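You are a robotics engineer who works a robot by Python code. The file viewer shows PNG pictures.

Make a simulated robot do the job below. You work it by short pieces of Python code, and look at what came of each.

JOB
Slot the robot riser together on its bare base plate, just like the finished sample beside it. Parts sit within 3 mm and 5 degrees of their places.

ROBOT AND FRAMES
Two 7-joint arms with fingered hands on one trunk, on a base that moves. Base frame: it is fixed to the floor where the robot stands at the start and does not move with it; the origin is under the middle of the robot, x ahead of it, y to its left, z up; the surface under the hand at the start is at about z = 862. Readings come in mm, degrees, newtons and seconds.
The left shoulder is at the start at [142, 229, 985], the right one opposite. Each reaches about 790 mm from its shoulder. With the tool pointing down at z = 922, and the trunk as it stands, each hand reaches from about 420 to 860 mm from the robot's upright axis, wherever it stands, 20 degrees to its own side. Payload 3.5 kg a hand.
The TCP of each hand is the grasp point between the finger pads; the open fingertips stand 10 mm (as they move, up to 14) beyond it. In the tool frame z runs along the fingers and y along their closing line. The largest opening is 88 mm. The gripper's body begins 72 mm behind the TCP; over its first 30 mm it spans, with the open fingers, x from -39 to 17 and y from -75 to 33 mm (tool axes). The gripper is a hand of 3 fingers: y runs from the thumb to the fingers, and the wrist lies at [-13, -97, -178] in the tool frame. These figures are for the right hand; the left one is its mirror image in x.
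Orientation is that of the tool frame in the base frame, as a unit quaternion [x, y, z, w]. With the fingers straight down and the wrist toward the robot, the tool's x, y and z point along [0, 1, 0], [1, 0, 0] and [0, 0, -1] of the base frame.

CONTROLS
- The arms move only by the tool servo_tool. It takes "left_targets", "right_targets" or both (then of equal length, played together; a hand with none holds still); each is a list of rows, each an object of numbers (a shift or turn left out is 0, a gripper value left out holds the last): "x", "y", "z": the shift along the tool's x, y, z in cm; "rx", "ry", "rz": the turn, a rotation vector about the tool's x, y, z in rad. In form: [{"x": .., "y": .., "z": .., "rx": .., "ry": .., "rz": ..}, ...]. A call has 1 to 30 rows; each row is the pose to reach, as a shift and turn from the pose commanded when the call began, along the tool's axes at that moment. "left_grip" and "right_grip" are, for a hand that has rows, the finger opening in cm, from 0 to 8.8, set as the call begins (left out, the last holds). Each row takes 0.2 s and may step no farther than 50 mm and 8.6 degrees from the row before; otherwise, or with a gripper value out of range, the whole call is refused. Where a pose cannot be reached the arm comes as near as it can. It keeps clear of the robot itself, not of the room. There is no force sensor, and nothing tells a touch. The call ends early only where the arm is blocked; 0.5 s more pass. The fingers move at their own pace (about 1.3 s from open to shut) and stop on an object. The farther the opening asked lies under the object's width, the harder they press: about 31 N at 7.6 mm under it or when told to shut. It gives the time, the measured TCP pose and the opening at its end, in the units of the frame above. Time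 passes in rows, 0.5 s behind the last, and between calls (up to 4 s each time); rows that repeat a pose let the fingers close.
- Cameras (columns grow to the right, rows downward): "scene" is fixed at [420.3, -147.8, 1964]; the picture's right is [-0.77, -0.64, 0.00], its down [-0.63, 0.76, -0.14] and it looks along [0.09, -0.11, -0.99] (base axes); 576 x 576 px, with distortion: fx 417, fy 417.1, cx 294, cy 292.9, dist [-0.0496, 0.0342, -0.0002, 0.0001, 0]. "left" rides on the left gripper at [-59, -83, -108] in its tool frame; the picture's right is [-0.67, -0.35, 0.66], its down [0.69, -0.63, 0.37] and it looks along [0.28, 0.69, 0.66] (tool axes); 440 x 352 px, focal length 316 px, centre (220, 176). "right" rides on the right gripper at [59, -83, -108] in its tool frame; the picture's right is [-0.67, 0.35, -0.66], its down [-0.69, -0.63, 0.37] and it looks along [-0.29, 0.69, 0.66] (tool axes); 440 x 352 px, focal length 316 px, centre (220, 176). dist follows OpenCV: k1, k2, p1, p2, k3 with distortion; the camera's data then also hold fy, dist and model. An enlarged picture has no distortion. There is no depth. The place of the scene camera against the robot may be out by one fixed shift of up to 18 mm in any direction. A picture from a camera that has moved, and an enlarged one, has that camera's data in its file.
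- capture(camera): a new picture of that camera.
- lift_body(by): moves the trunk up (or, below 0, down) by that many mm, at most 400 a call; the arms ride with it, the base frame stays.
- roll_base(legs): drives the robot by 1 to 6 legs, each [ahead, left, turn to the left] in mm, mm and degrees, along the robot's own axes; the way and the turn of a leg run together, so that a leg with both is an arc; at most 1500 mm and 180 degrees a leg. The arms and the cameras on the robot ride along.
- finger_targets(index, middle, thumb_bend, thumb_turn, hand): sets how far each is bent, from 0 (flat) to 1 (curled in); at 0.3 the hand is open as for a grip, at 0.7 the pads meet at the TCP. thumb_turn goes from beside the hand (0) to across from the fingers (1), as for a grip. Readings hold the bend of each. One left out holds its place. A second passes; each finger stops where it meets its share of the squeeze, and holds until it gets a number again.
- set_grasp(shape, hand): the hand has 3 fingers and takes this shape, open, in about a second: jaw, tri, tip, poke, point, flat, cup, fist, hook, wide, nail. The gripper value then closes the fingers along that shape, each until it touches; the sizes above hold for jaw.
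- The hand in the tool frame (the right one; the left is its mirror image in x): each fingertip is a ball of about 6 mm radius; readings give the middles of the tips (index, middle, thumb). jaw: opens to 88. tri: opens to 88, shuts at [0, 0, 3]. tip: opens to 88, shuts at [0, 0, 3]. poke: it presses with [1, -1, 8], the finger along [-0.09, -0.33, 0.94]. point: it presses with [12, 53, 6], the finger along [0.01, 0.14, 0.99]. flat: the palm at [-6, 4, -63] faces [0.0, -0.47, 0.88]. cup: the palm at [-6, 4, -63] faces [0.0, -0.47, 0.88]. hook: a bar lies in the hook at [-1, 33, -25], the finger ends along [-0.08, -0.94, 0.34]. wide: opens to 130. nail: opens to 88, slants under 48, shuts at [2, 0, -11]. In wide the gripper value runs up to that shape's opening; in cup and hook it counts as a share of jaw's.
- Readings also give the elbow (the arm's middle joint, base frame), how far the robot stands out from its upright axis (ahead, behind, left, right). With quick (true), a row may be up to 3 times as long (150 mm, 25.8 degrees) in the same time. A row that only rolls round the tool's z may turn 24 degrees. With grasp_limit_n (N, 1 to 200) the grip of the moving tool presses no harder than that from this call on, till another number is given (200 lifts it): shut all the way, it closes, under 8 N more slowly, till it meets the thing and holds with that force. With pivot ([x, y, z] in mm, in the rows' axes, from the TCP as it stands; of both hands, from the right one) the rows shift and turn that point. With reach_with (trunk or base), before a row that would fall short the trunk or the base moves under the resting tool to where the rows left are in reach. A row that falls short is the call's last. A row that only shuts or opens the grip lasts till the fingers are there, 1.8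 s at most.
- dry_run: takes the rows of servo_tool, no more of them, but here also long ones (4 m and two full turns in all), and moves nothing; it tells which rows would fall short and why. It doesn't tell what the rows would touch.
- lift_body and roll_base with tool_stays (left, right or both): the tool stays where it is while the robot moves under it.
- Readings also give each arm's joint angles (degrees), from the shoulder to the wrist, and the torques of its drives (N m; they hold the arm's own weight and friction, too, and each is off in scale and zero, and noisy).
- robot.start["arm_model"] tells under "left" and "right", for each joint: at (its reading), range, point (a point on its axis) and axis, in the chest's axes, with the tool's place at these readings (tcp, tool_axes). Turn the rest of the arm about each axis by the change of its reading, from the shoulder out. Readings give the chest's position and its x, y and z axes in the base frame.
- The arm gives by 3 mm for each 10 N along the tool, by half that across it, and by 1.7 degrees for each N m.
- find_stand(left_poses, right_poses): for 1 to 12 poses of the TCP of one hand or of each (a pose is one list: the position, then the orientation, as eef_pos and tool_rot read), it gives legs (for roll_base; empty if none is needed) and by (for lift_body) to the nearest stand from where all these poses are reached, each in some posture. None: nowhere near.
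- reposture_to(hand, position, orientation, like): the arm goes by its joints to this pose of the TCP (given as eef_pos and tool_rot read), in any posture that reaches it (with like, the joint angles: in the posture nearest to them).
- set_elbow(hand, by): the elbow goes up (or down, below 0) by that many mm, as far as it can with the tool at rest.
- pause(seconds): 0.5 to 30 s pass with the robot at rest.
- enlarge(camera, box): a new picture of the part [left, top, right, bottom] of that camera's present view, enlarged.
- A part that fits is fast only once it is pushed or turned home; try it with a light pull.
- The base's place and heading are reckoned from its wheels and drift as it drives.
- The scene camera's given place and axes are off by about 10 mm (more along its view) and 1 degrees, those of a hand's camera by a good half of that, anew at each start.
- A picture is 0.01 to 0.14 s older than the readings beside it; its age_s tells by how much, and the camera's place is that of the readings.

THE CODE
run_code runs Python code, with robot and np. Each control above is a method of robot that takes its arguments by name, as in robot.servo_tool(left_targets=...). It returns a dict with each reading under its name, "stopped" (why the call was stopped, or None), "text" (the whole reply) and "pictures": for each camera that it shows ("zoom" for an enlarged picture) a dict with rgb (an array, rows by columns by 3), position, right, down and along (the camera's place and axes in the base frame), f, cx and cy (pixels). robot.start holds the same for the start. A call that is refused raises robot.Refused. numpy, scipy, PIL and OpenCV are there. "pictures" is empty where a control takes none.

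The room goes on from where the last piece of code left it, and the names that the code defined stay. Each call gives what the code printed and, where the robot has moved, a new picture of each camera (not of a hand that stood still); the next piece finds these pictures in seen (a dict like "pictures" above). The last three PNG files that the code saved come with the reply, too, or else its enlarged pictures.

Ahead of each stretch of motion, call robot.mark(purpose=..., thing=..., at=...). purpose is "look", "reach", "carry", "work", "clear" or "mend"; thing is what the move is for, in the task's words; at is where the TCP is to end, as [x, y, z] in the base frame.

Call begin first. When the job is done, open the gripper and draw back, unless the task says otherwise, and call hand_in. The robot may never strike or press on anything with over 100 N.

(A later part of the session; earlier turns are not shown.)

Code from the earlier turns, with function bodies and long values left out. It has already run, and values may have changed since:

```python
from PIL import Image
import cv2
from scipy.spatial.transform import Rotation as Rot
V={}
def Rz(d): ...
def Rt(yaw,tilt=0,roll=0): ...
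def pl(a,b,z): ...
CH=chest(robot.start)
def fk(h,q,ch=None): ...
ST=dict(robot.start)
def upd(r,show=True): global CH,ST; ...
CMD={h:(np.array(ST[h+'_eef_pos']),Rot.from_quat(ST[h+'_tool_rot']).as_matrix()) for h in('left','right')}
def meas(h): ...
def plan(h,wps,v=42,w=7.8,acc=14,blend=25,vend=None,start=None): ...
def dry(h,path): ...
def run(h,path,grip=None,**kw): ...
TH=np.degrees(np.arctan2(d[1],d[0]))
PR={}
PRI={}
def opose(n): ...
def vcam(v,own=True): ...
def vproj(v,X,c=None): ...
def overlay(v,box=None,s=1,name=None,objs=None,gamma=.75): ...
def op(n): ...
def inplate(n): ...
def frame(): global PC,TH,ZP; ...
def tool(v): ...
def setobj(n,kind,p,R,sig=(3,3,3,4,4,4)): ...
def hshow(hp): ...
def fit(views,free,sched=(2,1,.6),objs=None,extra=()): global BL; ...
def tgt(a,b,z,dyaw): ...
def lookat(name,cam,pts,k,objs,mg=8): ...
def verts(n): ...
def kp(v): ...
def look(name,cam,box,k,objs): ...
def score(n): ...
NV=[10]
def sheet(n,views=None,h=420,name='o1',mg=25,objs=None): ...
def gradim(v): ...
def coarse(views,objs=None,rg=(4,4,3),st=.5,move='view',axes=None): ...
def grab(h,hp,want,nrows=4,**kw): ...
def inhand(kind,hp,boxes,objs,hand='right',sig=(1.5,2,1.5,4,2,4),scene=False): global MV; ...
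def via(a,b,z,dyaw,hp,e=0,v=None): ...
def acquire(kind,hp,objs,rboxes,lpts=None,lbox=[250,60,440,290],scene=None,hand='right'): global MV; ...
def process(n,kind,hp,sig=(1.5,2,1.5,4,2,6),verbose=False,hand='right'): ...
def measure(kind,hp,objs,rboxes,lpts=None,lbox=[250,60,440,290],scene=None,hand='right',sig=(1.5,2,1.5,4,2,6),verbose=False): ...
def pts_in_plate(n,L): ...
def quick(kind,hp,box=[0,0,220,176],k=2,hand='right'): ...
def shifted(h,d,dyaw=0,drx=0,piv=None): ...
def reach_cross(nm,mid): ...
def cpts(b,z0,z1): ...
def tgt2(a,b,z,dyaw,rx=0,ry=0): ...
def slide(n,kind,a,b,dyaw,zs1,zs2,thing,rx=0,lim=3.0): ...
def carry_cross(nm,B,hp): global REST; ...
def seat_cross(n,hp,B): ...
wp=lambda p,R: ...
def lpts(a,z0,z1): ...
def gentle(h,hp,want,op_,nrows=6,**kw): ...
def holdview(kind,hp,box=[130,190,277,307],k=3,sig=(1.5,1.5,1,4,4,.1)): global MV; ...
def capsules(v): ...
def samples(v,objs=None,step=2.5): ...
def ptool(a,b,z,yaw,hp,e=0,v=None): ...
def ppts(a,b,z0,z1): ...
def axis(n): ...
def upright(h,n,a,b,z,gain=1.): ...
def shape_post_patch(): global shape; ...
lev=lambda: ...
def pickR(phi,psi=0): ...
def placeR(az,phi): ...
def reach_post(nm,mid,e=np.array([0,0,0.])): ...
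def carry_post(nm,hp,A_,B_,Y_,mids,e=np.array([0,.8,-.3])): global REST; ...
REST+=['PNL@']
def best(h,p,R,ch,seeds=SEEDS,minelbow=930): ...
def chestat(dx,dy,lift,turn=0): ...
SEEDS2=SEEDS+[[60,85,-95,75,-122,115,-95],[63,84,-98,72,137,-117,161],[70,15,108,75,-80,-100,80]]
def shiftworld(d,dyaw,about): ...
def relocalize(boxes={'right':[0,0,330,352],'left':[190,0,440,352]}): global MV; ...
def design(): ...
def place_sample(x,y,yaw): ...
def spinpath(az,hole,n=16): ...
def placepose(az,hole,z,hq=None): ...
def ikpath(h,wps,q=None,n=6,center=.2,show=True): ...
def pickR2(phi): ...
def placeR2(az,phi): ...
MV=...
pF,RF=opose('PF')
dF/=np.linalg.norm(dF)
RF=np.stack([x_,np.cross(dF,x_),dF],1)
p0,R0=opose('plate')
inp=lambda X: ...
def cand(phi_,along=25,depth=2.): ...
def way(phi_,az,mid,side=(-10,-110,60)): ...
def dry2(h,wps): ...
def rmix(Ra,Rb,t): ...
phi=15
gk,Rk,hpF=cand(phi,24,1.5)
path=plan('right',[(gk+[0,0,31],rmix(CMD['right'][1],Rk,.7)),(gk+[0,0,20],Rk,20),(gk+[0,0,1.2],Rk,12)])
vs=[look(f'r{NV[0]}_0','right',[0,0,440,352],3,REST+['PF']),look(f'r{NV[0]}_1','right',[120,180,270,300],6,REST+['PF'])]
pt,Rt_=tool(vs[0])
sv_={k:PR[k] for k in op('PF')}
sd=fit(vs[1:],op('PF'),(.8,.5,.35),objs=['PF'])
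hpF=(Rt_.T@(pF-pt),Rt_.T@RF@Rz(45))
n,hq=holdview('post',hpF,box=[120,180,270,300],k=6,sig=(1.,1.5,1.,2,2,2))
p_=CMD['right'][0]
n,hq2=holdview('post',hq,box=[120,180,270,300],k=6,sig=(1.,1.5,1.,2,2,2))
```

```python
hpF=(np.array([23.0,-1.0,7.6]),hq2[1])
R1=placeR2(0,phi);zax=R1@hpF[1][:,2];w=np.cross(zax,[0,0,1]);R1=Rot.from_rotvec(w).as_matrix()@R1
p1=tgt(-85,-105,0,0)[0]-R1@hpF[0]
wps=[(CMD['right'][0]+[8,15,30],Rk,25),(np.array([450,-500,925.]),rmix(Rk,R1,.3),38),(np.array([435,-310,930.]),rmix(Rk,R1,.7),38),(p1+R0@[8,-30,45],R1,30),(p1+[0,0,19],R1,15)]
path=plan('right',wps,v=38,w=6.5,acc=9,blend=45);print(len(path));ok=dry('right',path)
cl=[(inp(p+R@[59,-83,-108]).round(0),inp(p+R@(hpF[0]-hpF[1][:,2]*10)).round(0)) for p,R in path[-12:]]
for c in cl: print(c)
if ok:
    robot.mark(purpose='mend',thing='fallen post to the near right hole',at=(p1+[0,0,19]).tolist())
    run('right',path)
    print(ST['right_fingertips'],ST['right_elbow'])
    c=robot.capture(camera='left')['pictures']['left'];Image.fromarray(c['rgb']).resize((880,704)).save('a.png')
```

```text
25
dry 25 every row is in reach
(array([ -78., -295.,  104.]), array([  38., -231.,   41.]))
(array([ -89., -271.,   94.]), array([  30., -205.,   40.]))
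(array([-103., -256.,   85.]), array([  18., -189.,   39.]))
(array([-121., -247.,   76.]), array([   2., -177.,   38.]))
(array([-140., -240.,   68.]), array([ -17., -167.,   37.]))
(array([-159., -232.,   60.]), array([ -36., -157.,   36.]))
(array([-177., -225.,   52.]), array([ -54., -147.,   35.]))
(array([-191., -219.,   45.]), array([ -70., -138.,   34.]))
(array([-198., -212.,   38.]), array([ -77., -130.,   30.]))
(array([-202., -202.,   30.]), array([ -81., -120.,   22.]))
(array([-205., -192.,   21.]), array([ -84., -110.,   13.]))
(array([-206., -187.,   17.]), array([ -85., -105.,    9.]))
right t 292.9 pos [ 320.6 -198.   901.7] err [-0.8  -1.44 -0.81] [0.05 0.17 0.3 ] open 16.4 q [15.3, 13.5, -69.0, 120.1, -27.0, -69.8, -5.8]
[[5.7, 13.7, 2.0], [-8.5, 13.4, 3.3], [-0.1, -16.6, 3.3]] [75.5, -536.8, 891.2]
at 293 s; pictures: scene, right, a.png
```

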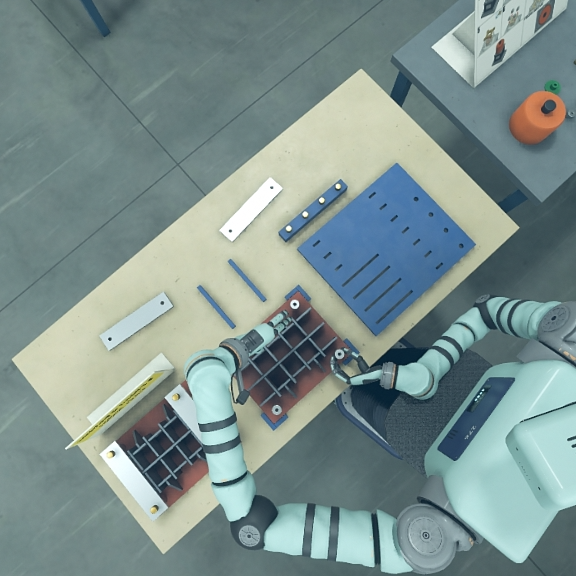

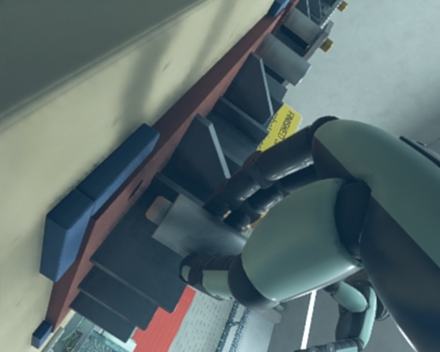

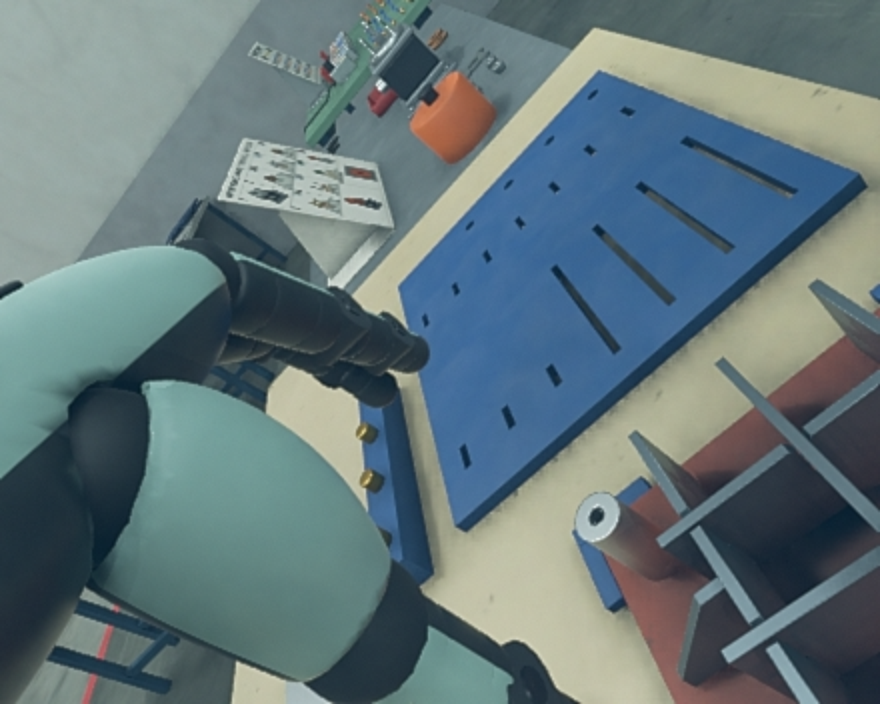

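```python
n,hq=measure('post',hpF,REST,[([0,0,330,352],3),([115,160,270,300],6)],lbox=None,scene=True,sig=(1.,1.5,1.5,2,2,2),verbose=False)
print(axis(n) if 'axis' in globals() else '')
Image.fromarray(overlay(MV[0],[0,0,990,1056],.9)).save('a.png')
sheet(n,MV[1:],h=520,name='b',mg=60)
```

```text
H105 in plate [ -85.5  -106.62   18.37 -138.88    1.18   -1.89] sd [0.28 0.16 0.07 2.86 0.18 0.36] score 0.32 0.45 [0.89, 1.0, 1.0] tool-cmd [-1.8  -0.7  -0.38]
in hand [22.94 -1.66  8.88] yaw,rx,ry [102.68 -39.27 -71.08]
tip [ -85.59 -106.91   10.37] base [ -85.5  -106.62   18.37] lean a,b deg [0.64 2.13]
[[ -85.59 -106.91   10.37]
 [ -85.5  -106.62   18.37]
 [ -84.93 -104.76   68.33]]
at 293 s; pictures: a.png, b.png
```

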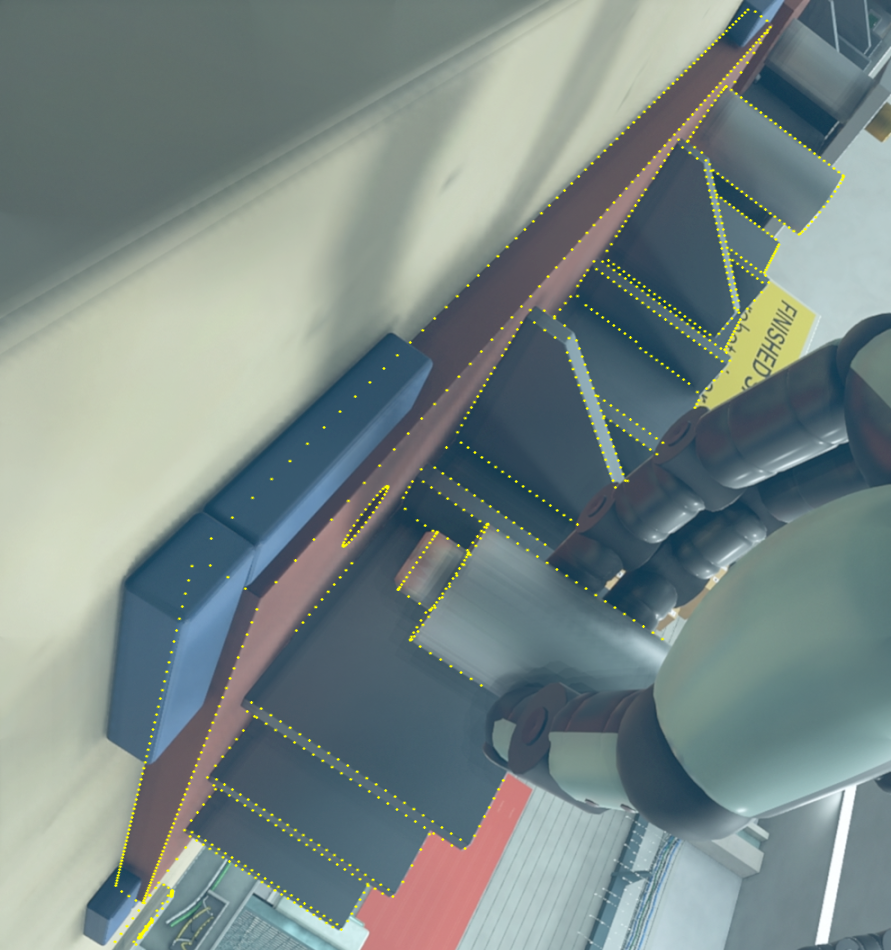

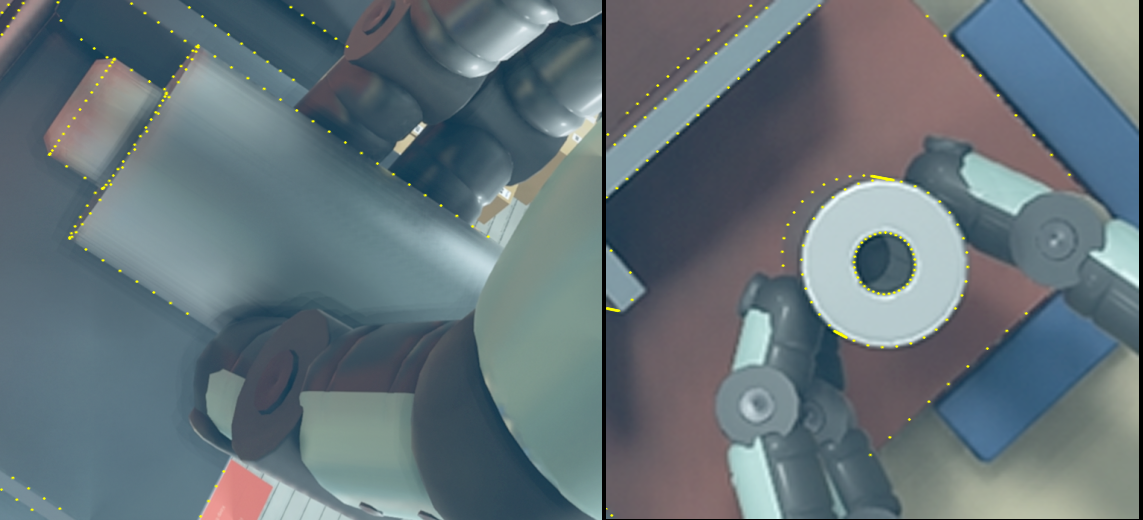

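```python
T=upright('right',n,-85,-105,11.0,gain=.8)
robot.mark(purpose='mend',thing='fallen post into the near right hole',at=T[0].tolist())
run('right',plan('right',[(T[0],T[1],6)]))
n,hq=measure('post',hq,REST,[([0,0,330,352],3),([115,160,270,300],6)],lbox=None,scene=True,sig=(.7,.7,.7,1,1,1),verbose=False)
axis(n)
sheet(n,MV[1:],h=520,name='b',mg=60)
```

```text
right t 293.8 pos [ 322.3 -195.6  894.1] err [ 0.73  0.62 -1.14] [-0.22  0.12 -0.17] open 16.6 q [14.8, 13.8, -69.7, 117.9, -31.7, -67.1, -2.1]
H106 in plate [ -84.35 -104.41   10.46 -140.83    0.47    1.38] sd [0.33 0.17 0.07 3.48 0.19 0.41] score 0.33 0.44 [0.91, 0.95, 0.99] tool-cmd [-1.4   0.04 -0.89]
in hand [22.93 -1.38  9.29] yaw,rx,ry [102.18 -37.8  -69.93]
tip [ -84.16 -104.34    2.47] base [ -84.35 -104.41   10.46] lean a,b deg [-1.36 -0.5 ]
at 294 s; pictures: scene, right, b.png
```

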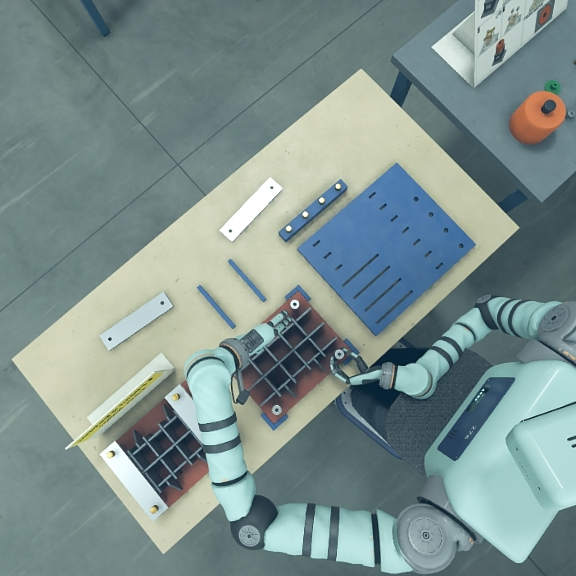

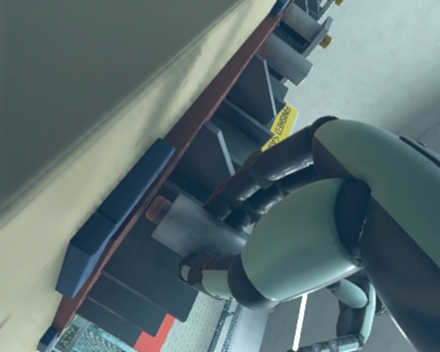

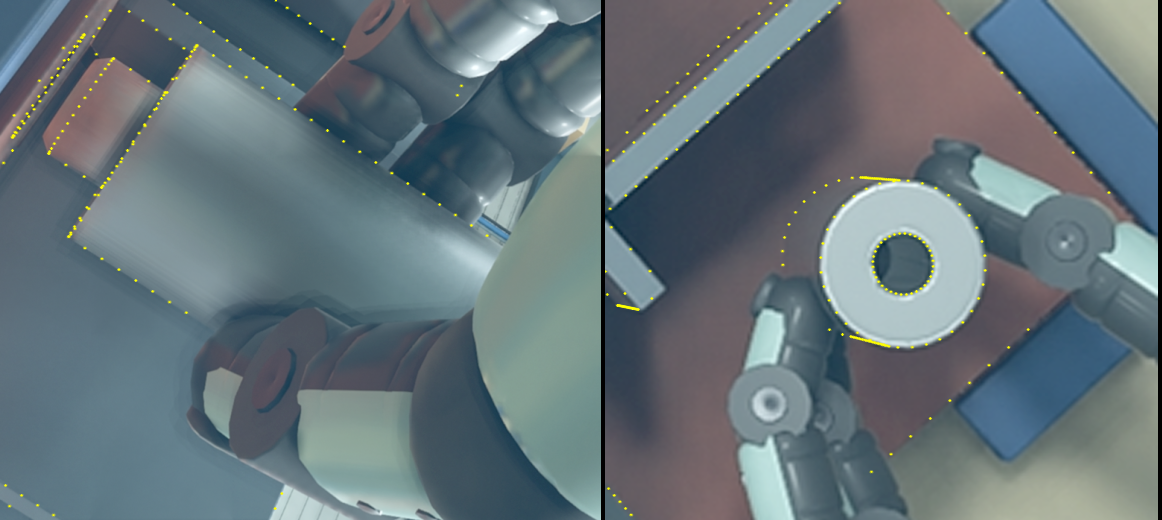

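```python
T1=shifted('right',[-.5,-.4,-2.5]);T2=shifted('right',[-.5,-.4,-8.5])
run('right',[T1,shifted('right',[-.5,-.4,-5.5]),T2])
n,hq=measure('post',hq,REST,[([0,0,330,352],3),([115,160,270,300],6)],lbox=None,scene=True,sig=(1.5,.7,.7,1,1,1),verbose=False)
axis(n)
sheet(n,MV[1:],h=520,name='b',mg=60)
```

```text
right t 294.7 pos [ 321.3 -196.   884.4] err [ 0.29  0.53 -2.34] [-0.22  0.12 -0.17] open 16.7 q [15.2, 14.3, -70.4, 116.4, -33.2, -66.5, 0.2]
H107 in plate [ -84.84 -104.66   -0.83 -139.15    0.02    1.35] sd [0.51 0.25 2.72 3.1  0.22 0.66] score 0.44 0.45 [0.91, 0.96, 0.99] tool-cmd [-0.81  0.19 -2.02]
in hand [24.69 -1.51  9.16] yaw,rx,ry [102.32 -39.5  -70.  ]
tip [ -84.7  -104.54   -8.83] base [ -84.84 -104.66   -0.83] lean a,b deg [-1.04 -0.87]
at 295 s; pictures: scene, right, b.png
```

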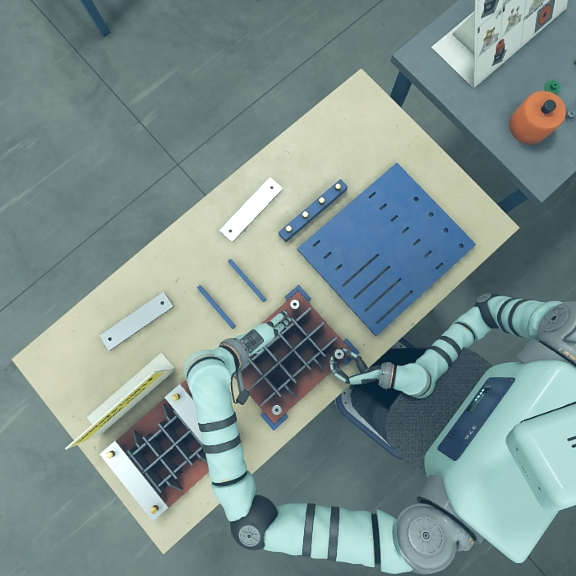

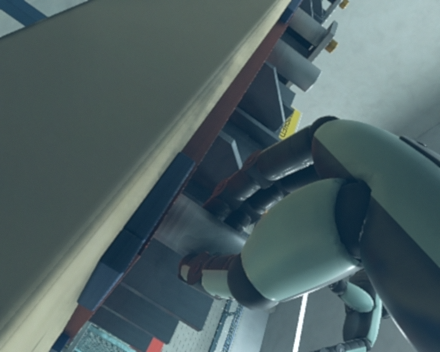

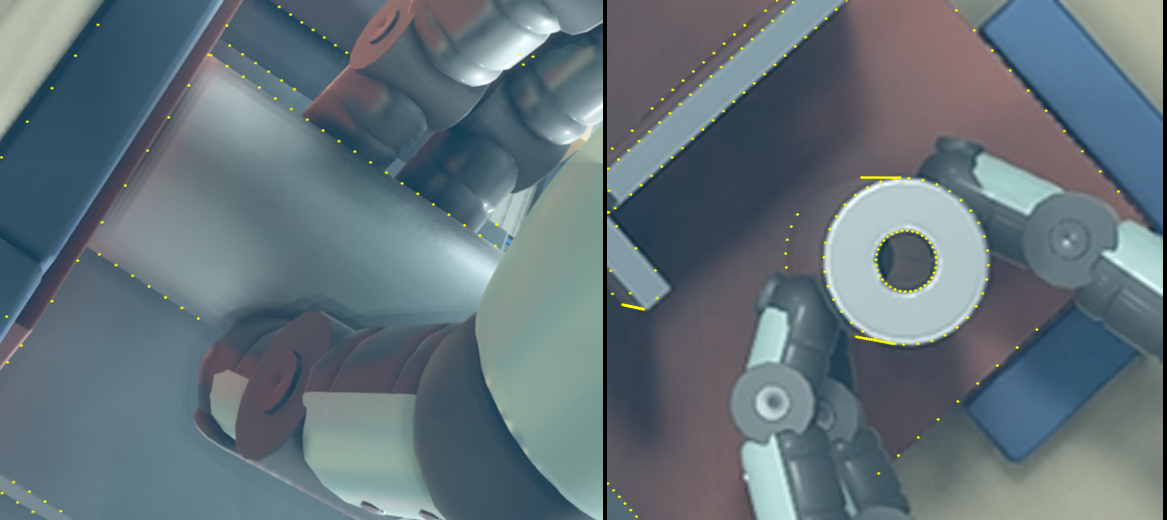

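```python
NV[0]+=1
vS=look(f's{NV[0]}a','scene',[50,270,250,470],4,REST)
Image.fromarray(overlay(vS,[0,0,*vS['rgb'].shape[1::-1]],1000/vS['rgb'].shape[1])).save('a.png');print(vS['rgb'].shape)
print(len(V),[ (k,v['cam']) for k,v in V.items()][:40])
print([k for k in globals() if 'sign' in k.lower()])
print(opose('SL'),opose('SR'),inplate('SL'),inplate('SR'))
```

```text
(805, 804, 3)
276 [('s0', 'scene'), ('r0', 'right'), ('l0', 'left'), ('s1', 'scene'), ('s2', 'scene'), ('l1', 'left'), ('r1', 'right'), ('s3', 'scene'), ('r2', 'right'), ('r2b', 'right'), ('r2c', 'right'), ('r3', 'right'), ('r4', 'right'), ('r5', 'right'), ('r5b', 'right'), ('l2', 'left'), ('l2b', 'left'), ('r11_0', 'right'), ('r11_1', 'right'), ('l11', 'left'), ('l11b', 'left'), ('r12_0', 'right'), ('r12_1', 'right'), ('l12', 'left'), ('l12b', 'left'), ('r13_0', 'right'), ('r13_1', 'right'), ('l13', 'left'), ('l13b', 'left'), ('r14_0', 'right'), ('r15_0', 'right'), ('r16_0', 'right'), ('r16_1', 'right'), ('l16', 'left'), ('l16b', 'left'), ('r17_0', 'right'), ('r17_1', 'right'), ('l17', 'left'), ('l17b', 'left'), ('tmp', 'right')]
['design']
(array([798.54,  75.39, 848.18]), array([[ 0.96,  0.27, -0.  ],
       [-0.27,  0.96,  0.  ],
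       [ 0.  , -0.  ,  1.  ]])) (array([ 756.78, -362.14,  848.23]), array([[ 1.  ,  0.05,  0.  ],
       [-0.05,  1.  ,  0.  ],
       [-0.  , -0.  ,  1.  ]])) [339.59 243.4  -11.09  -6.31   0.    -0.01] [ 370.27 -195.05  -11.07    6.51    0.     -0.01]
at 295 s; pictures: a.png
```

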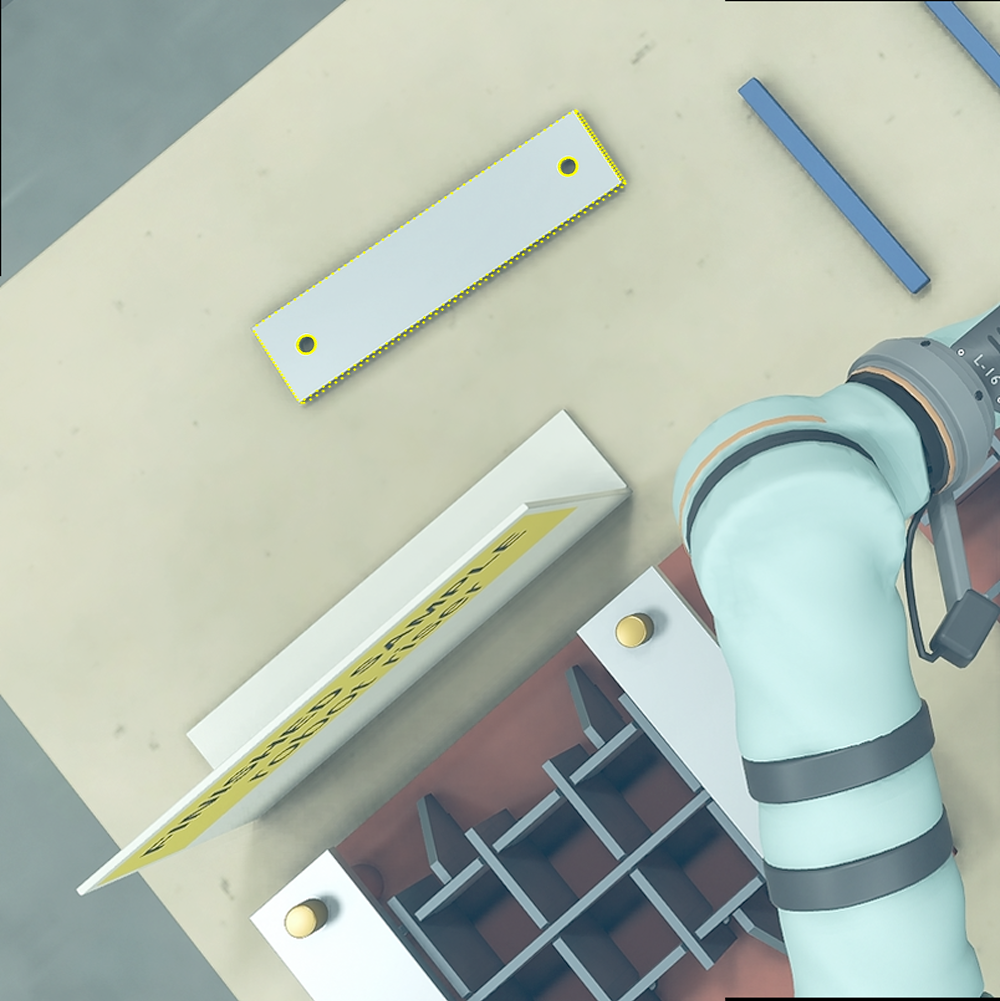

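```python
def ray(v,uv):
    t,R=vcam(v);d=R@np.array([(uv[0]-v['cx'])/v['f'],(uv[1]-v['cy'])/v['f'],1]);return t,d/np.linalg.norm(d)
def atz(v,uv,z):
    t,d=ray(v,uv);return t+d*(z-t[2])/d[2]
s_=804/1000
for nm,uv in dict(fr=(627,488),br=(565,410),bl=(187,735)).items():
    X=atz(vS,np.array(uv)*s_,853);print(nm,X,inp(X))
for z in(1000,1020,1040,1060):
    print(z,[inp(atz(vS,np.array(uv)*s_,z)).round(0) for uv in((524,505),(78,889))],atz(vS,np.array((524,505))*s_,z))
for nm,uv in dict(b1=(745,85),b2=(922,287)).items():
    X=atz(vS,np.array(uv)*s_,861);print(nm,X,inp(X))
print(ST['left_elbow'],ST['left_joint angles'],CH)
for h in('right','left'):
    q=np.array(ST[h+'_joint angles']);pp_,RR,pts,axs=fk(h,q);print(h,pts.round(0),'in tool',((pts-pp_)@RR).round(0))
print(SEEDS2)
```

```text
fr [634.91 105.29 853.  ] [173.46 245.82  -6.29]
br [688.93  95.15 853.  ] [228.41 244.66  -6.28]
bl [731.76 351.47 853.  ] [228.65 504.54  -6.26]
1000 [array([176., 251., 141.]), array([177., 515., 141.])] [ 638.51  110.41 1000.  ]
1020 [array([172., 246., 161.]), array([173., 503., 161.])] [ 633.91  105.38 1020.  ]
1040 [array([169., 240., 181.]), array([169., 492., 181.])] [ 629.31  100.35 1040.  ]
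1060 [array([165., 234., 201.]), array([166., 481., 201.])] [ 624.71   95.32 1060.  ]
b1 [ 727.85 -102.81  861.  ] [299.25  55.76   1.71]
b2 [579.6  -79.32 861.  ] [149.15  54.63   1.69]
[270.6, 157.7, 1166.4] [72.1, 54.9, -53.3, 81.3, 151.4, -85.3, -39.8] (array([ -28.7, -256.8, 1189.3]), array([[ 1. , -0. ,  0.1],
       [ 0. ,  1. ,  0. ],
       [-0.1, -0. ,  1. ]]))
right [[   8. -428. 1186.]
 [  13. -495. 1187.]
 [  29. -517. 1100.]
 [  74. -540.  894.]
 [  99. -447.  891.]
 [ 135. -263.  942.]
 [ 183. -238.  931.]] in tool [[-227. -280. -333.]
 [-231. -345. -317.]
 [-152. -364. -277.]
 [  36. -380. -180.]
 [  37. -284. -170.]
 [ -13.  -97. -178.]
 [ -13.  -64. -134.]]
left [[   7.  -82. 1186.]
 [  27.  -19. 1197.]
 [  94.   41. 1185.]
 [ 270.  158. 1164.]
 [ 359.  124. 1171.]
 [ 510.    3. 1197.]
 [ 504.  -39. 1163.]] in tool [[-472.   55. -131.]
 [-461.   -6. -158.]
 [-404.  -75. -164.]
 [-247. -219. -177.]
 [-154. -197. -178.]
 [  13.  -97. -178.]
 [  13.  -64. -134.]]
[[40, 70, -45, 95, 90, -60, 30], [0, 70, 10, 90, 80, -60, 20], [60, 45, -60, 110, 80, -110, 120], [60, 45, -60, 100, -100, 70, 130], [20, 60, -20, 80, 0, -90, 120], [10, 20, -40, 110, -40, -60, 130], [10, 20, -50, 110, 70, 100, -70], [40, 80, -50, 70, -60, -60, 150], [40, 80, -50, 70, 100, 60, -40], [60, 85, -95, 75, -122, 115, -95], [63, 84, -98, 72, 137, -117, 161], [70, 15, 108, 75, -80, -100, 80]]
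at 295 s; pictures: none, as the robot has not moved
```

```python
def spick(n,e=0,roll=0):
    p,R=opose(n);yaw=np.degrees(np.arctan2(R[1,0],R[0,0]));return np.r_[(p+R@[0,-e,0])[:2],ZP-10+9.5],Rt(yaw,0,roll)
print(Rt(0,0,5))
P={'SR':spick('SR'),'SL':spick('SL',10),'plR':(pl(0,-105,ZP+59.5),Rt(TH+90,0,0)),'plL':(pl(0,105,ZP+59.5),Rt(TH+90,0,0))}
import time;t0=time.time()
S3=[[40,70,-45,95,90,-60,30],[0,70,10,90,80,-60,20],[20,60,0,50,120,-100,0],[60,45,-60,110,80,-110,120],[60,85,-95,75,150,-115,60]]
for lift in(-80,-120,-160,-200):
  for (dx,dy,turn) in((40,-30,0),(55,30,0),(65,80,0),(45,0,15),(55,60,15)):
    ch=chestat(dx,dy,lift,turn);o=[]
    for k,(p,R) in P.items():
        m,q,el=best('right',p,R,ch,S3,minelbow=960);o.append(f"{k} {m:4.0f} q4 {q[3]:4.0f}" if q is not None else f'{k}  --        ')
    print(lift,dx,dy,turn,' | '.join(o))
print(time.time()-t0)
```

```text
[[ 0.    1.    0.  ]
 [ 1.    0.    0.09]
 [ 0.09  0.   -1.  ]]
-80 40 -30 0 SR   51 q4   59 | SL  --         | plR   10 q4  134 | plL   24 q4  120
-80 55 30 0 SR   51 q4   59 | SL  --         | plR   11 q4  133 | plL   16 q4  128
-80 65 80 0 SR   47 q4   55 | SL    3 q4   11 | plR   15 q4  129 | plL   11 q4  133
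-80 45 0 15 SR   67 q4   75 | SL   26 q4   34 | plR    3 q4  141 | plL    6 q4  138
-80 55 60 15 SR   63 q4   71 | SL   49 q4   57 | plR    8 q4  136 | plL  --        
-120 40 -30 0 SR   61 q4   69 | SL  --         | plR   12 q4  132 | plL   21 q4  123
-120 55 30 0 SR   60 q4   68 | SL  --         | plR    9 q4  135 | plL   12 q4  132
-120 65 80 0 SR   56 q4   64 | SL   33 q4   41 | plR   13 q4  131 | plL    8 q4  136
-120 45 0 15 SR   63 q4   81 | SL   42 q4   50 | plR    2 q4  142 | plL    9 q4  135
-120 55 60 15 SR   68 q4   76 | SL   59 q4   67 | plR    6 q4  138 | plL    3 q4  141
-160 40 -30 0 SR   67 q4   75 | SL  --         | plR   10 q4  134 | plL   19 q4  125
-160 55 30 0 SR   67 q4   75 | SL   18 q4   26 | plR   10 q4  134 | plL   11 q4  133
-160 65 80 0 SR   63 q4   71 | SL   44 q4   52 | plR    8 q4  131 | plL   11 q4  131
-160 45 0 15 SR   58 q4   86 | SL   51 q4   59 | plR    2 q4  142 | plL    8 q4  136
-160 55 60 15 SR   60 q4   80 | SL   60 q4   74 | plR    4 q4  137 | plL    2 q4  142
-200 40 -30 0 SR   64 q4   80 | SL  --         | plR   10 q4  133 | plL   19 q4  125
-200 55 30 0 SR   65 q4   79 | SL   31 q4   39 | plR    4 q4  134 | plL   11 q4  133
-200 65 80 0 SR   60 q4   75 | SL   50 q4   58 | plR  --         | plL   13 q4  131
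-200 45 0 15 SR   49 q4   88 | SL   54 q4   65 | plR  --         | plL    9 q4  135
-200 55 60 15 SR   49 q4   81 | SL   56 q4   79 | plR  --         | plL    4 q4  140
14.31419038772583
at 295 s; pictures: none, as the robot has not moved
```

```python
a=robot.start['pictures']['scene']['rgb'];b=robot.capture(camera='scene')['pictures']['scene']['rgb']
Image.fromarray(np.hstack([a,b])).resize((1728,864),Image.LANCZOS).save('a.png')
print({k:v for k,v in robot.start.items() if k not in('pictures','arm_model','text')})
print({k:v for k,v in ST.items() if k not in('pictures','arm_model','text')})
```

```text
{'stopped': None, 'clock': 0.0, 'left_eef_pos': [490.6, -45.1, 1177.5], 'left_tool_rot': [0.707, 0.707, 0.0, -0.002], 'left_opening': 87.5, 'left_shape': 'jaw', 'left_bend': [0.3, 0.3, 0.3, 0.97], 'left_fingertips': [[-5.5, 48.6, 2.0], [8.4, 49.6, 2.7], [0.2, -50.0, 1.2]], 'left_joint angles': [167.1, 37.5, -84.0, 69.1, 148.6, -123.3, 110.0], 'left_joint torques': [9.02, 4.46, 3.1, -3.57, -0.27, 0.02, 0.09], 'left_elbow': [315.2, 220.6, 1234.3], 'right_eef_pos': [300.2, -417.6, 1082.0], 'right_tool_rot': [0.706, 0.708, -0.001, -0.001], 'right_opening': 87.6, 'right_shape': 'jaw', 'right_bend': [0.3, 0.3, 0.3, 0.97], 'right_fingertips': [[5.3, 48.5, 2.7], [-9.4, 49.5, 3.0], [0.5, -50.5, 0.8]], 'right_joint angles': [-66.5, 76.5, 139.5, 116.1, 161.0, -116.8, 59.5], 'right_joint torques': [-1.97, 0.13, 2.35, -1.87, -0.09, 0.29, 0.02], 'right_elbow': [5.8, -503.4, 1067.2], 'trunk travel left (down, up)': [-65.0, 390.0], 'robot x, y, heading': [-4.2, 3.9, 0.1], 'stands out': [554.0, 246.0, 291.0, 579.0], 'chest position': [89.5, -1.8, 966.6], 'chest axes': [[0.921, 0.0007, -0.3895], [0.0, 1.0, 0.0017], [0.3895, -0.0015, 0.921]]}
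{'stopped': None, 'clock': 294.7, 'left_eef_pos': [480.3, -131.8, 1048.0], 'left_tool_rot': [0.989, -0.074, -0.008, 0.124], 'left_opening': 87.5, 'left_shape': 'jaw', 'left_bend': [0.3, 0.3, 0.3, 0.97], 'left_fingertips': [[-5.5, 48.6, 2.0], [8.4, 49.6, 2.7], [0.2, -50.0, 1.2]], 'left_joint angles': [72.1, 54.9, -53.3, 81.3, 151.4, -85.3, -39.8], 'left_joint torques': [13.87, 5.57, 5.77, 0.79, 0.51, 0.3, 0.1], 'left_elbow': [270.6, 157.7, 1166.4], 'right_eef_pos': [321.3, -196.0, 884.4], 'right_tool_rot': [0.068, 0.788, -0.049, 0.61], 'right_opening': 16.7, 'right_shape': 'jaw', 'right_bend': [0.63, 0.63, 0.62, 1.0], 'right_fingertips': [[5.7, 13.7, 2.0], [-8.5, 13.4, 3.3], [-0.1, -16.7, 3.6]], 'right_joint angles': [15.2, 14.3, -70.4, 116.4, -33.2, -66.5, 0.2], 'right_joint torques': [2.98, -2.99, 1.12, 3.79, -0.67, 0.1, -0.05], 'right_elbow': [72.4, -541.2, 891.4], 'trunk travel left (down, up)': [-266.0, 189.0], 'robot x, y, heading': [-31.6, -259.8, 0.4], 'stands out': [604.0, 238.0, 486.0, 348.0], 'chest position': [-28.7, -256.8, 1189.3], 'chest axes': [[0.9952, 0.0028, -0.0979], [-0.0029, 1.0, -0.0008], [0.0979, 0.0011, 0.9952]], "left joints allow a turn about the tool's z of": [30.0, -200.0], "right joints allow a turn about the tool's z of": [50.0, -70.0]}
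at 295 s; pictures: a.png
```

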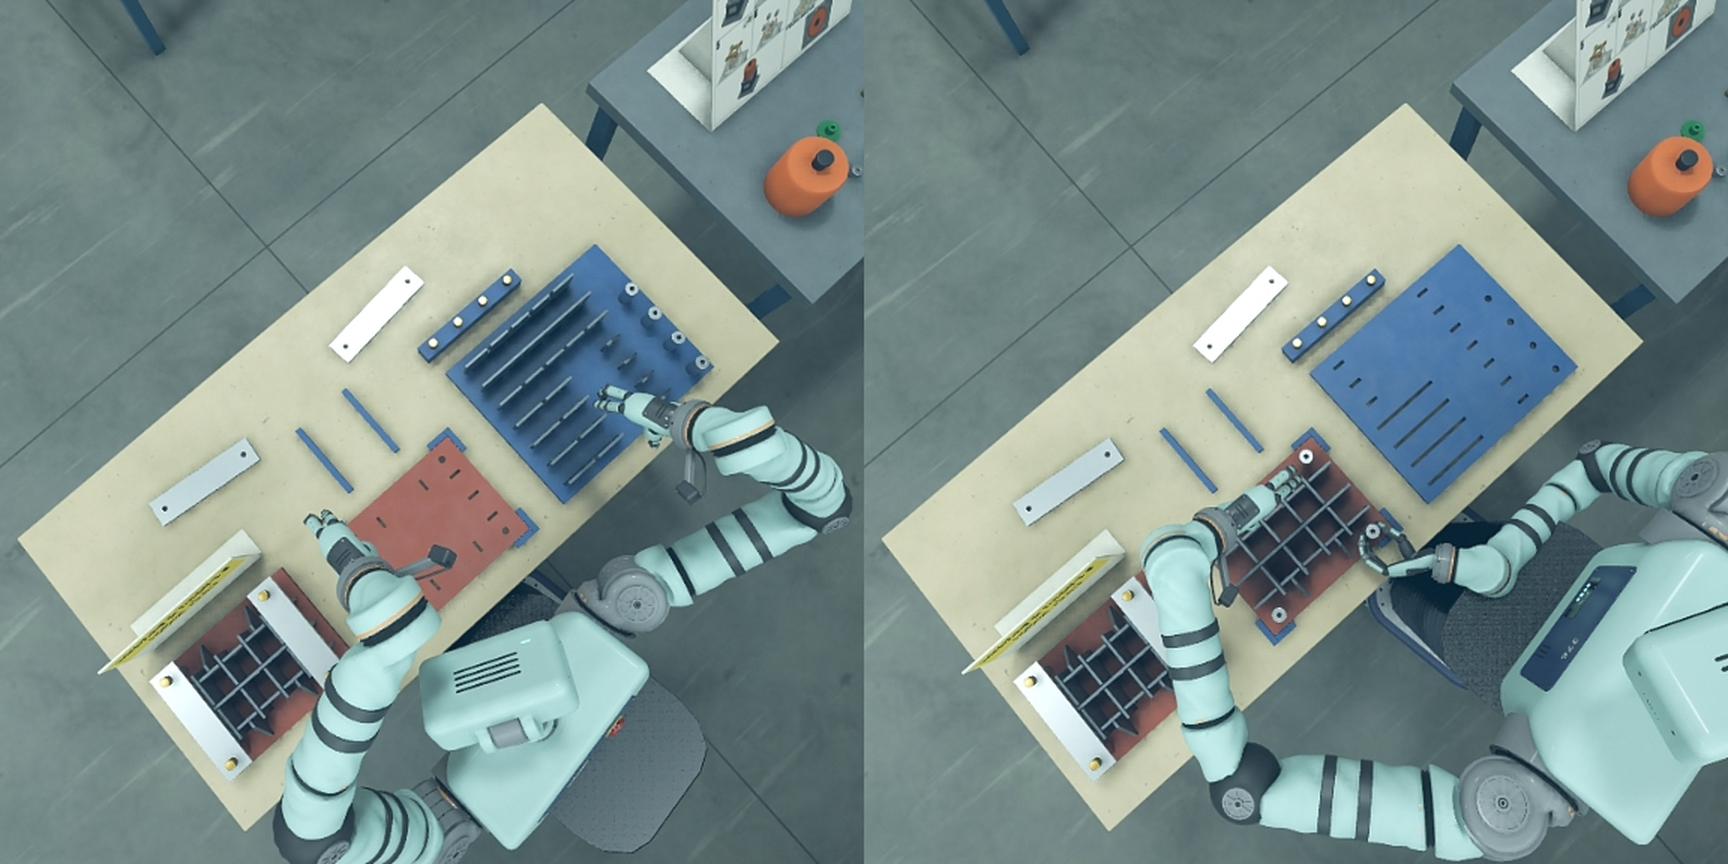

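```python
NV[0]+=1
vC=look(f's{NV[0]}a','scene',[320,320,480,480],4,REST);H,W=vC['rgb'].shape[:2];im=np.ascontiguousarray(np.clip(vC['rgb']*1.5,0,255).astype(np.uint8))
bx,by,bh=ST['robot x, y, heading']
for xx,col in((150,(255,255,0)),(175,(255,0,0)),(200,(0,255,0))):
    X=np.array([[bx+xx,by+y,845] for y in range(-200,201,20)]);uv=vproj(vC,X)[0]
    for (u,v_),y in zip(uv,range(-200,201,20)): cv2.circle(im,(int(u),int(v_)),3 if y%100==0 else 1,col,-1)
Image.fromarray(im).resize((900,900)).save('a.png')
def signdist(pts,n=20):
    # distance of forearm axis/wrist from the sign's panel (a 171..175, b 245..505, z<=162)
    S=np.vstack([pts[3]+(pts[5]-pts[3])*t for t in np.linspace(0,1,n)]+[pts[6]]);L=inp(S);d=np.maximum(np.maximum([171,245,-10]-L,L-[175,505,162]),0);return np.linalg.norm(d,axis=1).min()
P={'SR':spick('SR'),'SL':spick('SL',8,4),'plR':(pl(0,-105,ZP+59.5),Rt(TH+90,0,0)),'plL':(pl(0,105,ZP+59.5),Rt(TH+90,0,0)),'plL2':(pl(0,105,ZP+59.5),Rt(TH-90,0,0))}
print(inp(P['SL'][0]+P['SL'][1]@[-13,-97,-178]))
for st in((60,100,0,25),(55,70,0,25),(55,60,0,20),(60,100,0,15),(60,70,0,30)):
    ch=chestat(*st);print(st)
    for k,(p,R) in P.items():
        m,q,el=best('right',p,R,ch,S3+[[70,15,108,75,-80,-100,80],[60,85,-95,75,-122,115,-95]],minelbow=960)
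        if q is not None: print('   ',k,round(m),q.round(0),el.round(0),'sign',signdist(fk('right',q,ch)[2]).round(0))
        else: print('   ',k,'--')
```

```text
[239.66 220.63 176.22]
(60, 100, 0, 25)
    SR 46 [ 54.  35.  95.  54.   5. -82. -32.] [ 469. -155. 1046.] sign 307.0
    SL 54 [ 71.  49. -79.  62.  68. -68. 105.] [ 507. -123. 1132.] sign 70.0
    plR 17 [-41.  46.  44. 127. 129. -99. -32.] [ 125. -372. 1058.] sign 444.0
    plL 5 [  -6.   76.   -4.  139. -121.   63.  152.] [ 322. -366. 1107.] sign 260.0
    plL2 16 [  96.   61. -108.  128. -118.  112.  -10.] [ 506. -143. 1249.] sign 201.0
(55, 70, 0, 25)
    SR 51 [ 56.  31.  94.  59.   3. -82. -31.] [ 467. -156. 1041.] sign 310.0
    SL 47 [ 73.  44. -79.  55.  69. -68. 104.] [ 503. -121. 1128.] sign 69.0
    plR 13 [-40.  49.  40. 131. 125. -94. -28.] [ 135. -406. 1060.] sign 444.0
    plL 5 [  2.  59.  -5. 139.  93. -83.  14.] [ 321. -356. 1027.] sign 260.0
    plL2 21 [  97.   55. -107.  123. -115.  111.  -10.] [ 506. -144. 1249.] sign 201.0
(55, 60, 0, 20)
    SR 49 [ 60.  26.  92.  57.  -2. -78. -30.] [ 455. -168. 1050.] sign 326.0
    SL 32 [ 77.  31. -79.  40.  70. -65.  96.] [ 481. -100. 1121.] sign 68.0
    plR 14 [-33.  57.  32. 130. 122. -88. -26.] [ 145. -433. 1067.] sign 444.0
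    plL 9 [ 14.  56. -15. 135.  93. -87.  16.] [ 325. -354. 1013.] sign 260.0
    plL2 28 [ 100.   47. -108.  116. -112.  111.  -14.] [ 490. -145. 1252.] sign 201.0
(60, 100, 0, 15)
    SR 34 [ 62.  31.  90.  42.  -5. -72. -31.] [ 444. -182. 1068.] sign 347.0
    SL 31 [ 77.  29. -79.  39.  70. -62.  91.] [ 469.  -85. 1119.] sign 66.0
    plR 20 [-29.  61.  29. 124. 126. -90. -32.] [ 133. -405. 1076.] sign 444.0
    plL 11 [ 14.  56. -14. 133.  98. -87.   9.] [ 293. -338. 1016.] sign 260.0
    plL2 26 [ 101.   47. -109.  118. -115.  111.  -16.] [ 474. -144. 1257.] sign 201.0
(60, 70, 0, 30)
    SR 55 [  9.  88. -32.  63. 102. -31.  20.] [ 400. -357. 1159.] sign 473.0
    SL 58 [ 70.  54. -79.  66.  68. -70. 110.] [ 524. -137. 1135.] sign 71.0
    plR 12 [ -44.   39.   47.  132.  127. -101.  -28.] [ 129. -381. 1046.] sign 444.0
    plL --
    plL2 16 [  94.   62. -106.  128. -116.  112.   -6.] [ 526. -141. 1243.] sign 201.0
at 295 s; pictures: a.png
```

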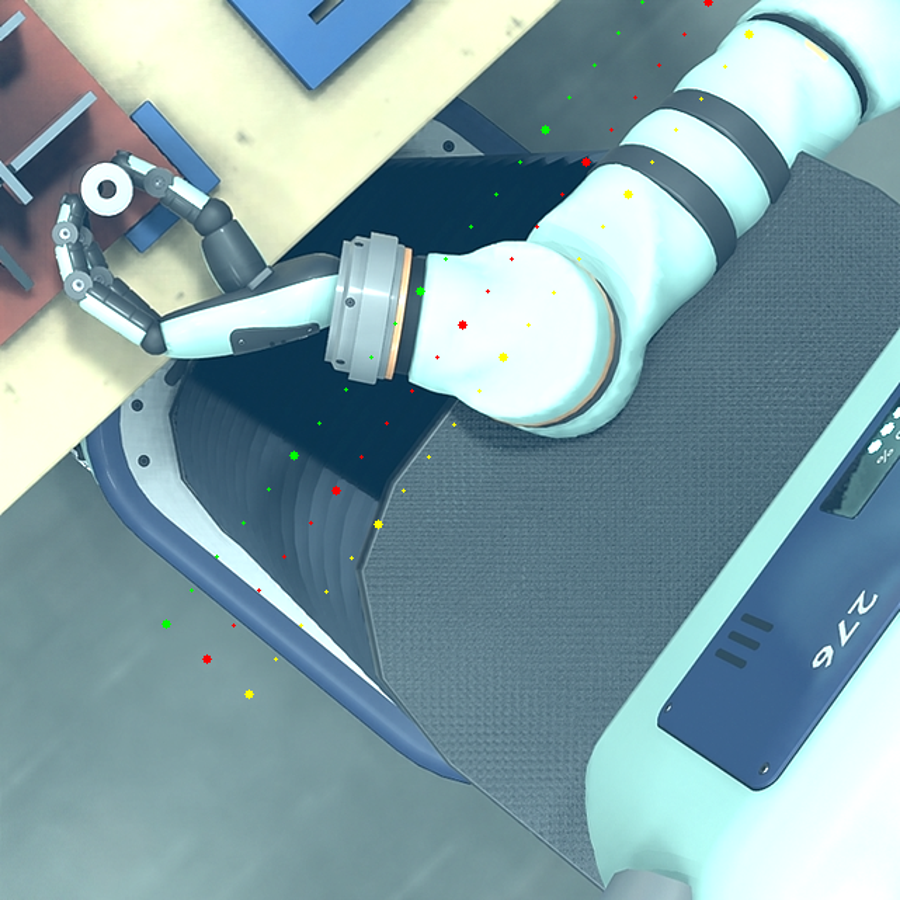

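```python
Tp=shifted('right',[0,0,-1.8]);Tu=shifted('right',[0,0,0])
RB=Rt(15,0,0);Rc=Tu[1]
wps=[(Tu[0]+[0,0,52],Rc,25),(Tu[0]+R0@[45,-55,72],rmix(Rc,RB,.12),35),(np.array([470,-320,975.]),rmix(Rc,RB,.55)),(np.array([540,-385,980.]),RB)]
path=plan('right',wps,start=Tu,blend=30);print(len(path));ok=dry('right',path)
if ok:
    robot.mark(purpose='work',thing='post',at=Tp[0].tolist())
    run('right',[Tp,Tp])
    robot.mark(purpose='clear',thing='post',at=wps[-1][0].tolist())
    run('right',[Tu]*3+path,grip=3.4)
    print(ST['right_elbow'])
```

```text
18
dry 18 every row is in reach
right t 295.2 pos [ 321.8 -195.8  885.2] err [0.79 0.73 0.26] [-0.22  0.12 -0.17] open 17.1 q [15.2, 14.3, -70.5, 116.1, -33.4, -66.3, 0.4]
right t 299.9 pos [ 541.1 -385.9  979.2] err [ 1.1 -0.9 -0.8] [-0.07 -0.09  0.21] open 32.2 q [46.5, 14.0, -8.9, 97.8, 58.2, -118.2, 51.4]
[243.6, -527.9, 986.1]
at 300 s; pictures: scene, right
```

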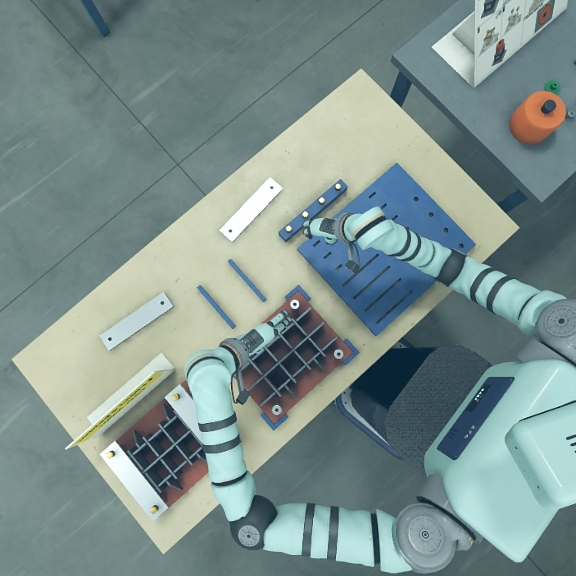

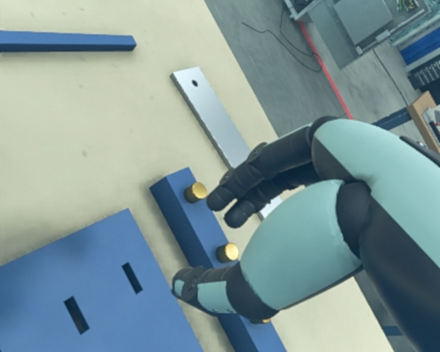

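```python
setobj('PNR@','post',*tgt(-85,-105,0,0));REST.append('PNR@')
NV[0]+=1
v=lookat(f's{NV[0]}','scene',verts('plate'),6,REST,mg=2);MV=[v]
PRI['PNR@.z']=(PR['PNR@.z'],.3)
for k in('rx','ry'): PRI['PNR@.'+k]=(0,.2)
sd=fit([v],['PNR@.x','PNR@.y'],(1,.6,.4),objs=['PNR@']);print(inplate('PNR@'),score('PNR@'))
robot.mark(purpose='reach',thing='right strip',at=CMD['right'][0].tolist())
r=upd(robot.roll_base(legs=[[42,325,0],[52,22,17.6]],tool_stays='right'))
print(r['text'][:300]);print(ST['robot x, y, heading'],ST['chest position'],ST['right_eef_pos'],ST['right_elbow'],ST['right_joint angles'],ST['left_eef_pos'],ST['clock'])
for h in CMD: CMD[h]=meas(h)
```

```text
[ -84.86 -104.59    0.      0.      0.      0.  ] 0.27252919974979967
clock: 309.8
left_eef_pos: [506.1, 378.0, 1047.4]
left_tool_rot: [0.989, 0.081, 0.012, 0.123]
left_opening: 87.5
left_shape: jaw
left_bend: [0.3, 0.3, 0.3, 0.97]
left_fingertips: [[-5.5, 48.6, 2.0], [8.4, 49.6, 2.7], [0.2, -50.0, 1.2]]
left_joint angles: [72.2, 54.9, -53.3, 81.3, 151.4, -85.3, -39.8
[59.3, 105.0, 17.7] [59.9, 104.3, 1190.0] [541.5, -380.1, 977.0] [230.0, -332.6, 986.5] [-1.1, 44.6, 55.9, 102.1, 99.2, -120.2, 17.2] [506.1, 378.0, 1047.4] 309.8
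at 310 s; pictures: scene, right, left, 2282_zoom.png, 2283_zoom.png, 2284_zoom.png
```

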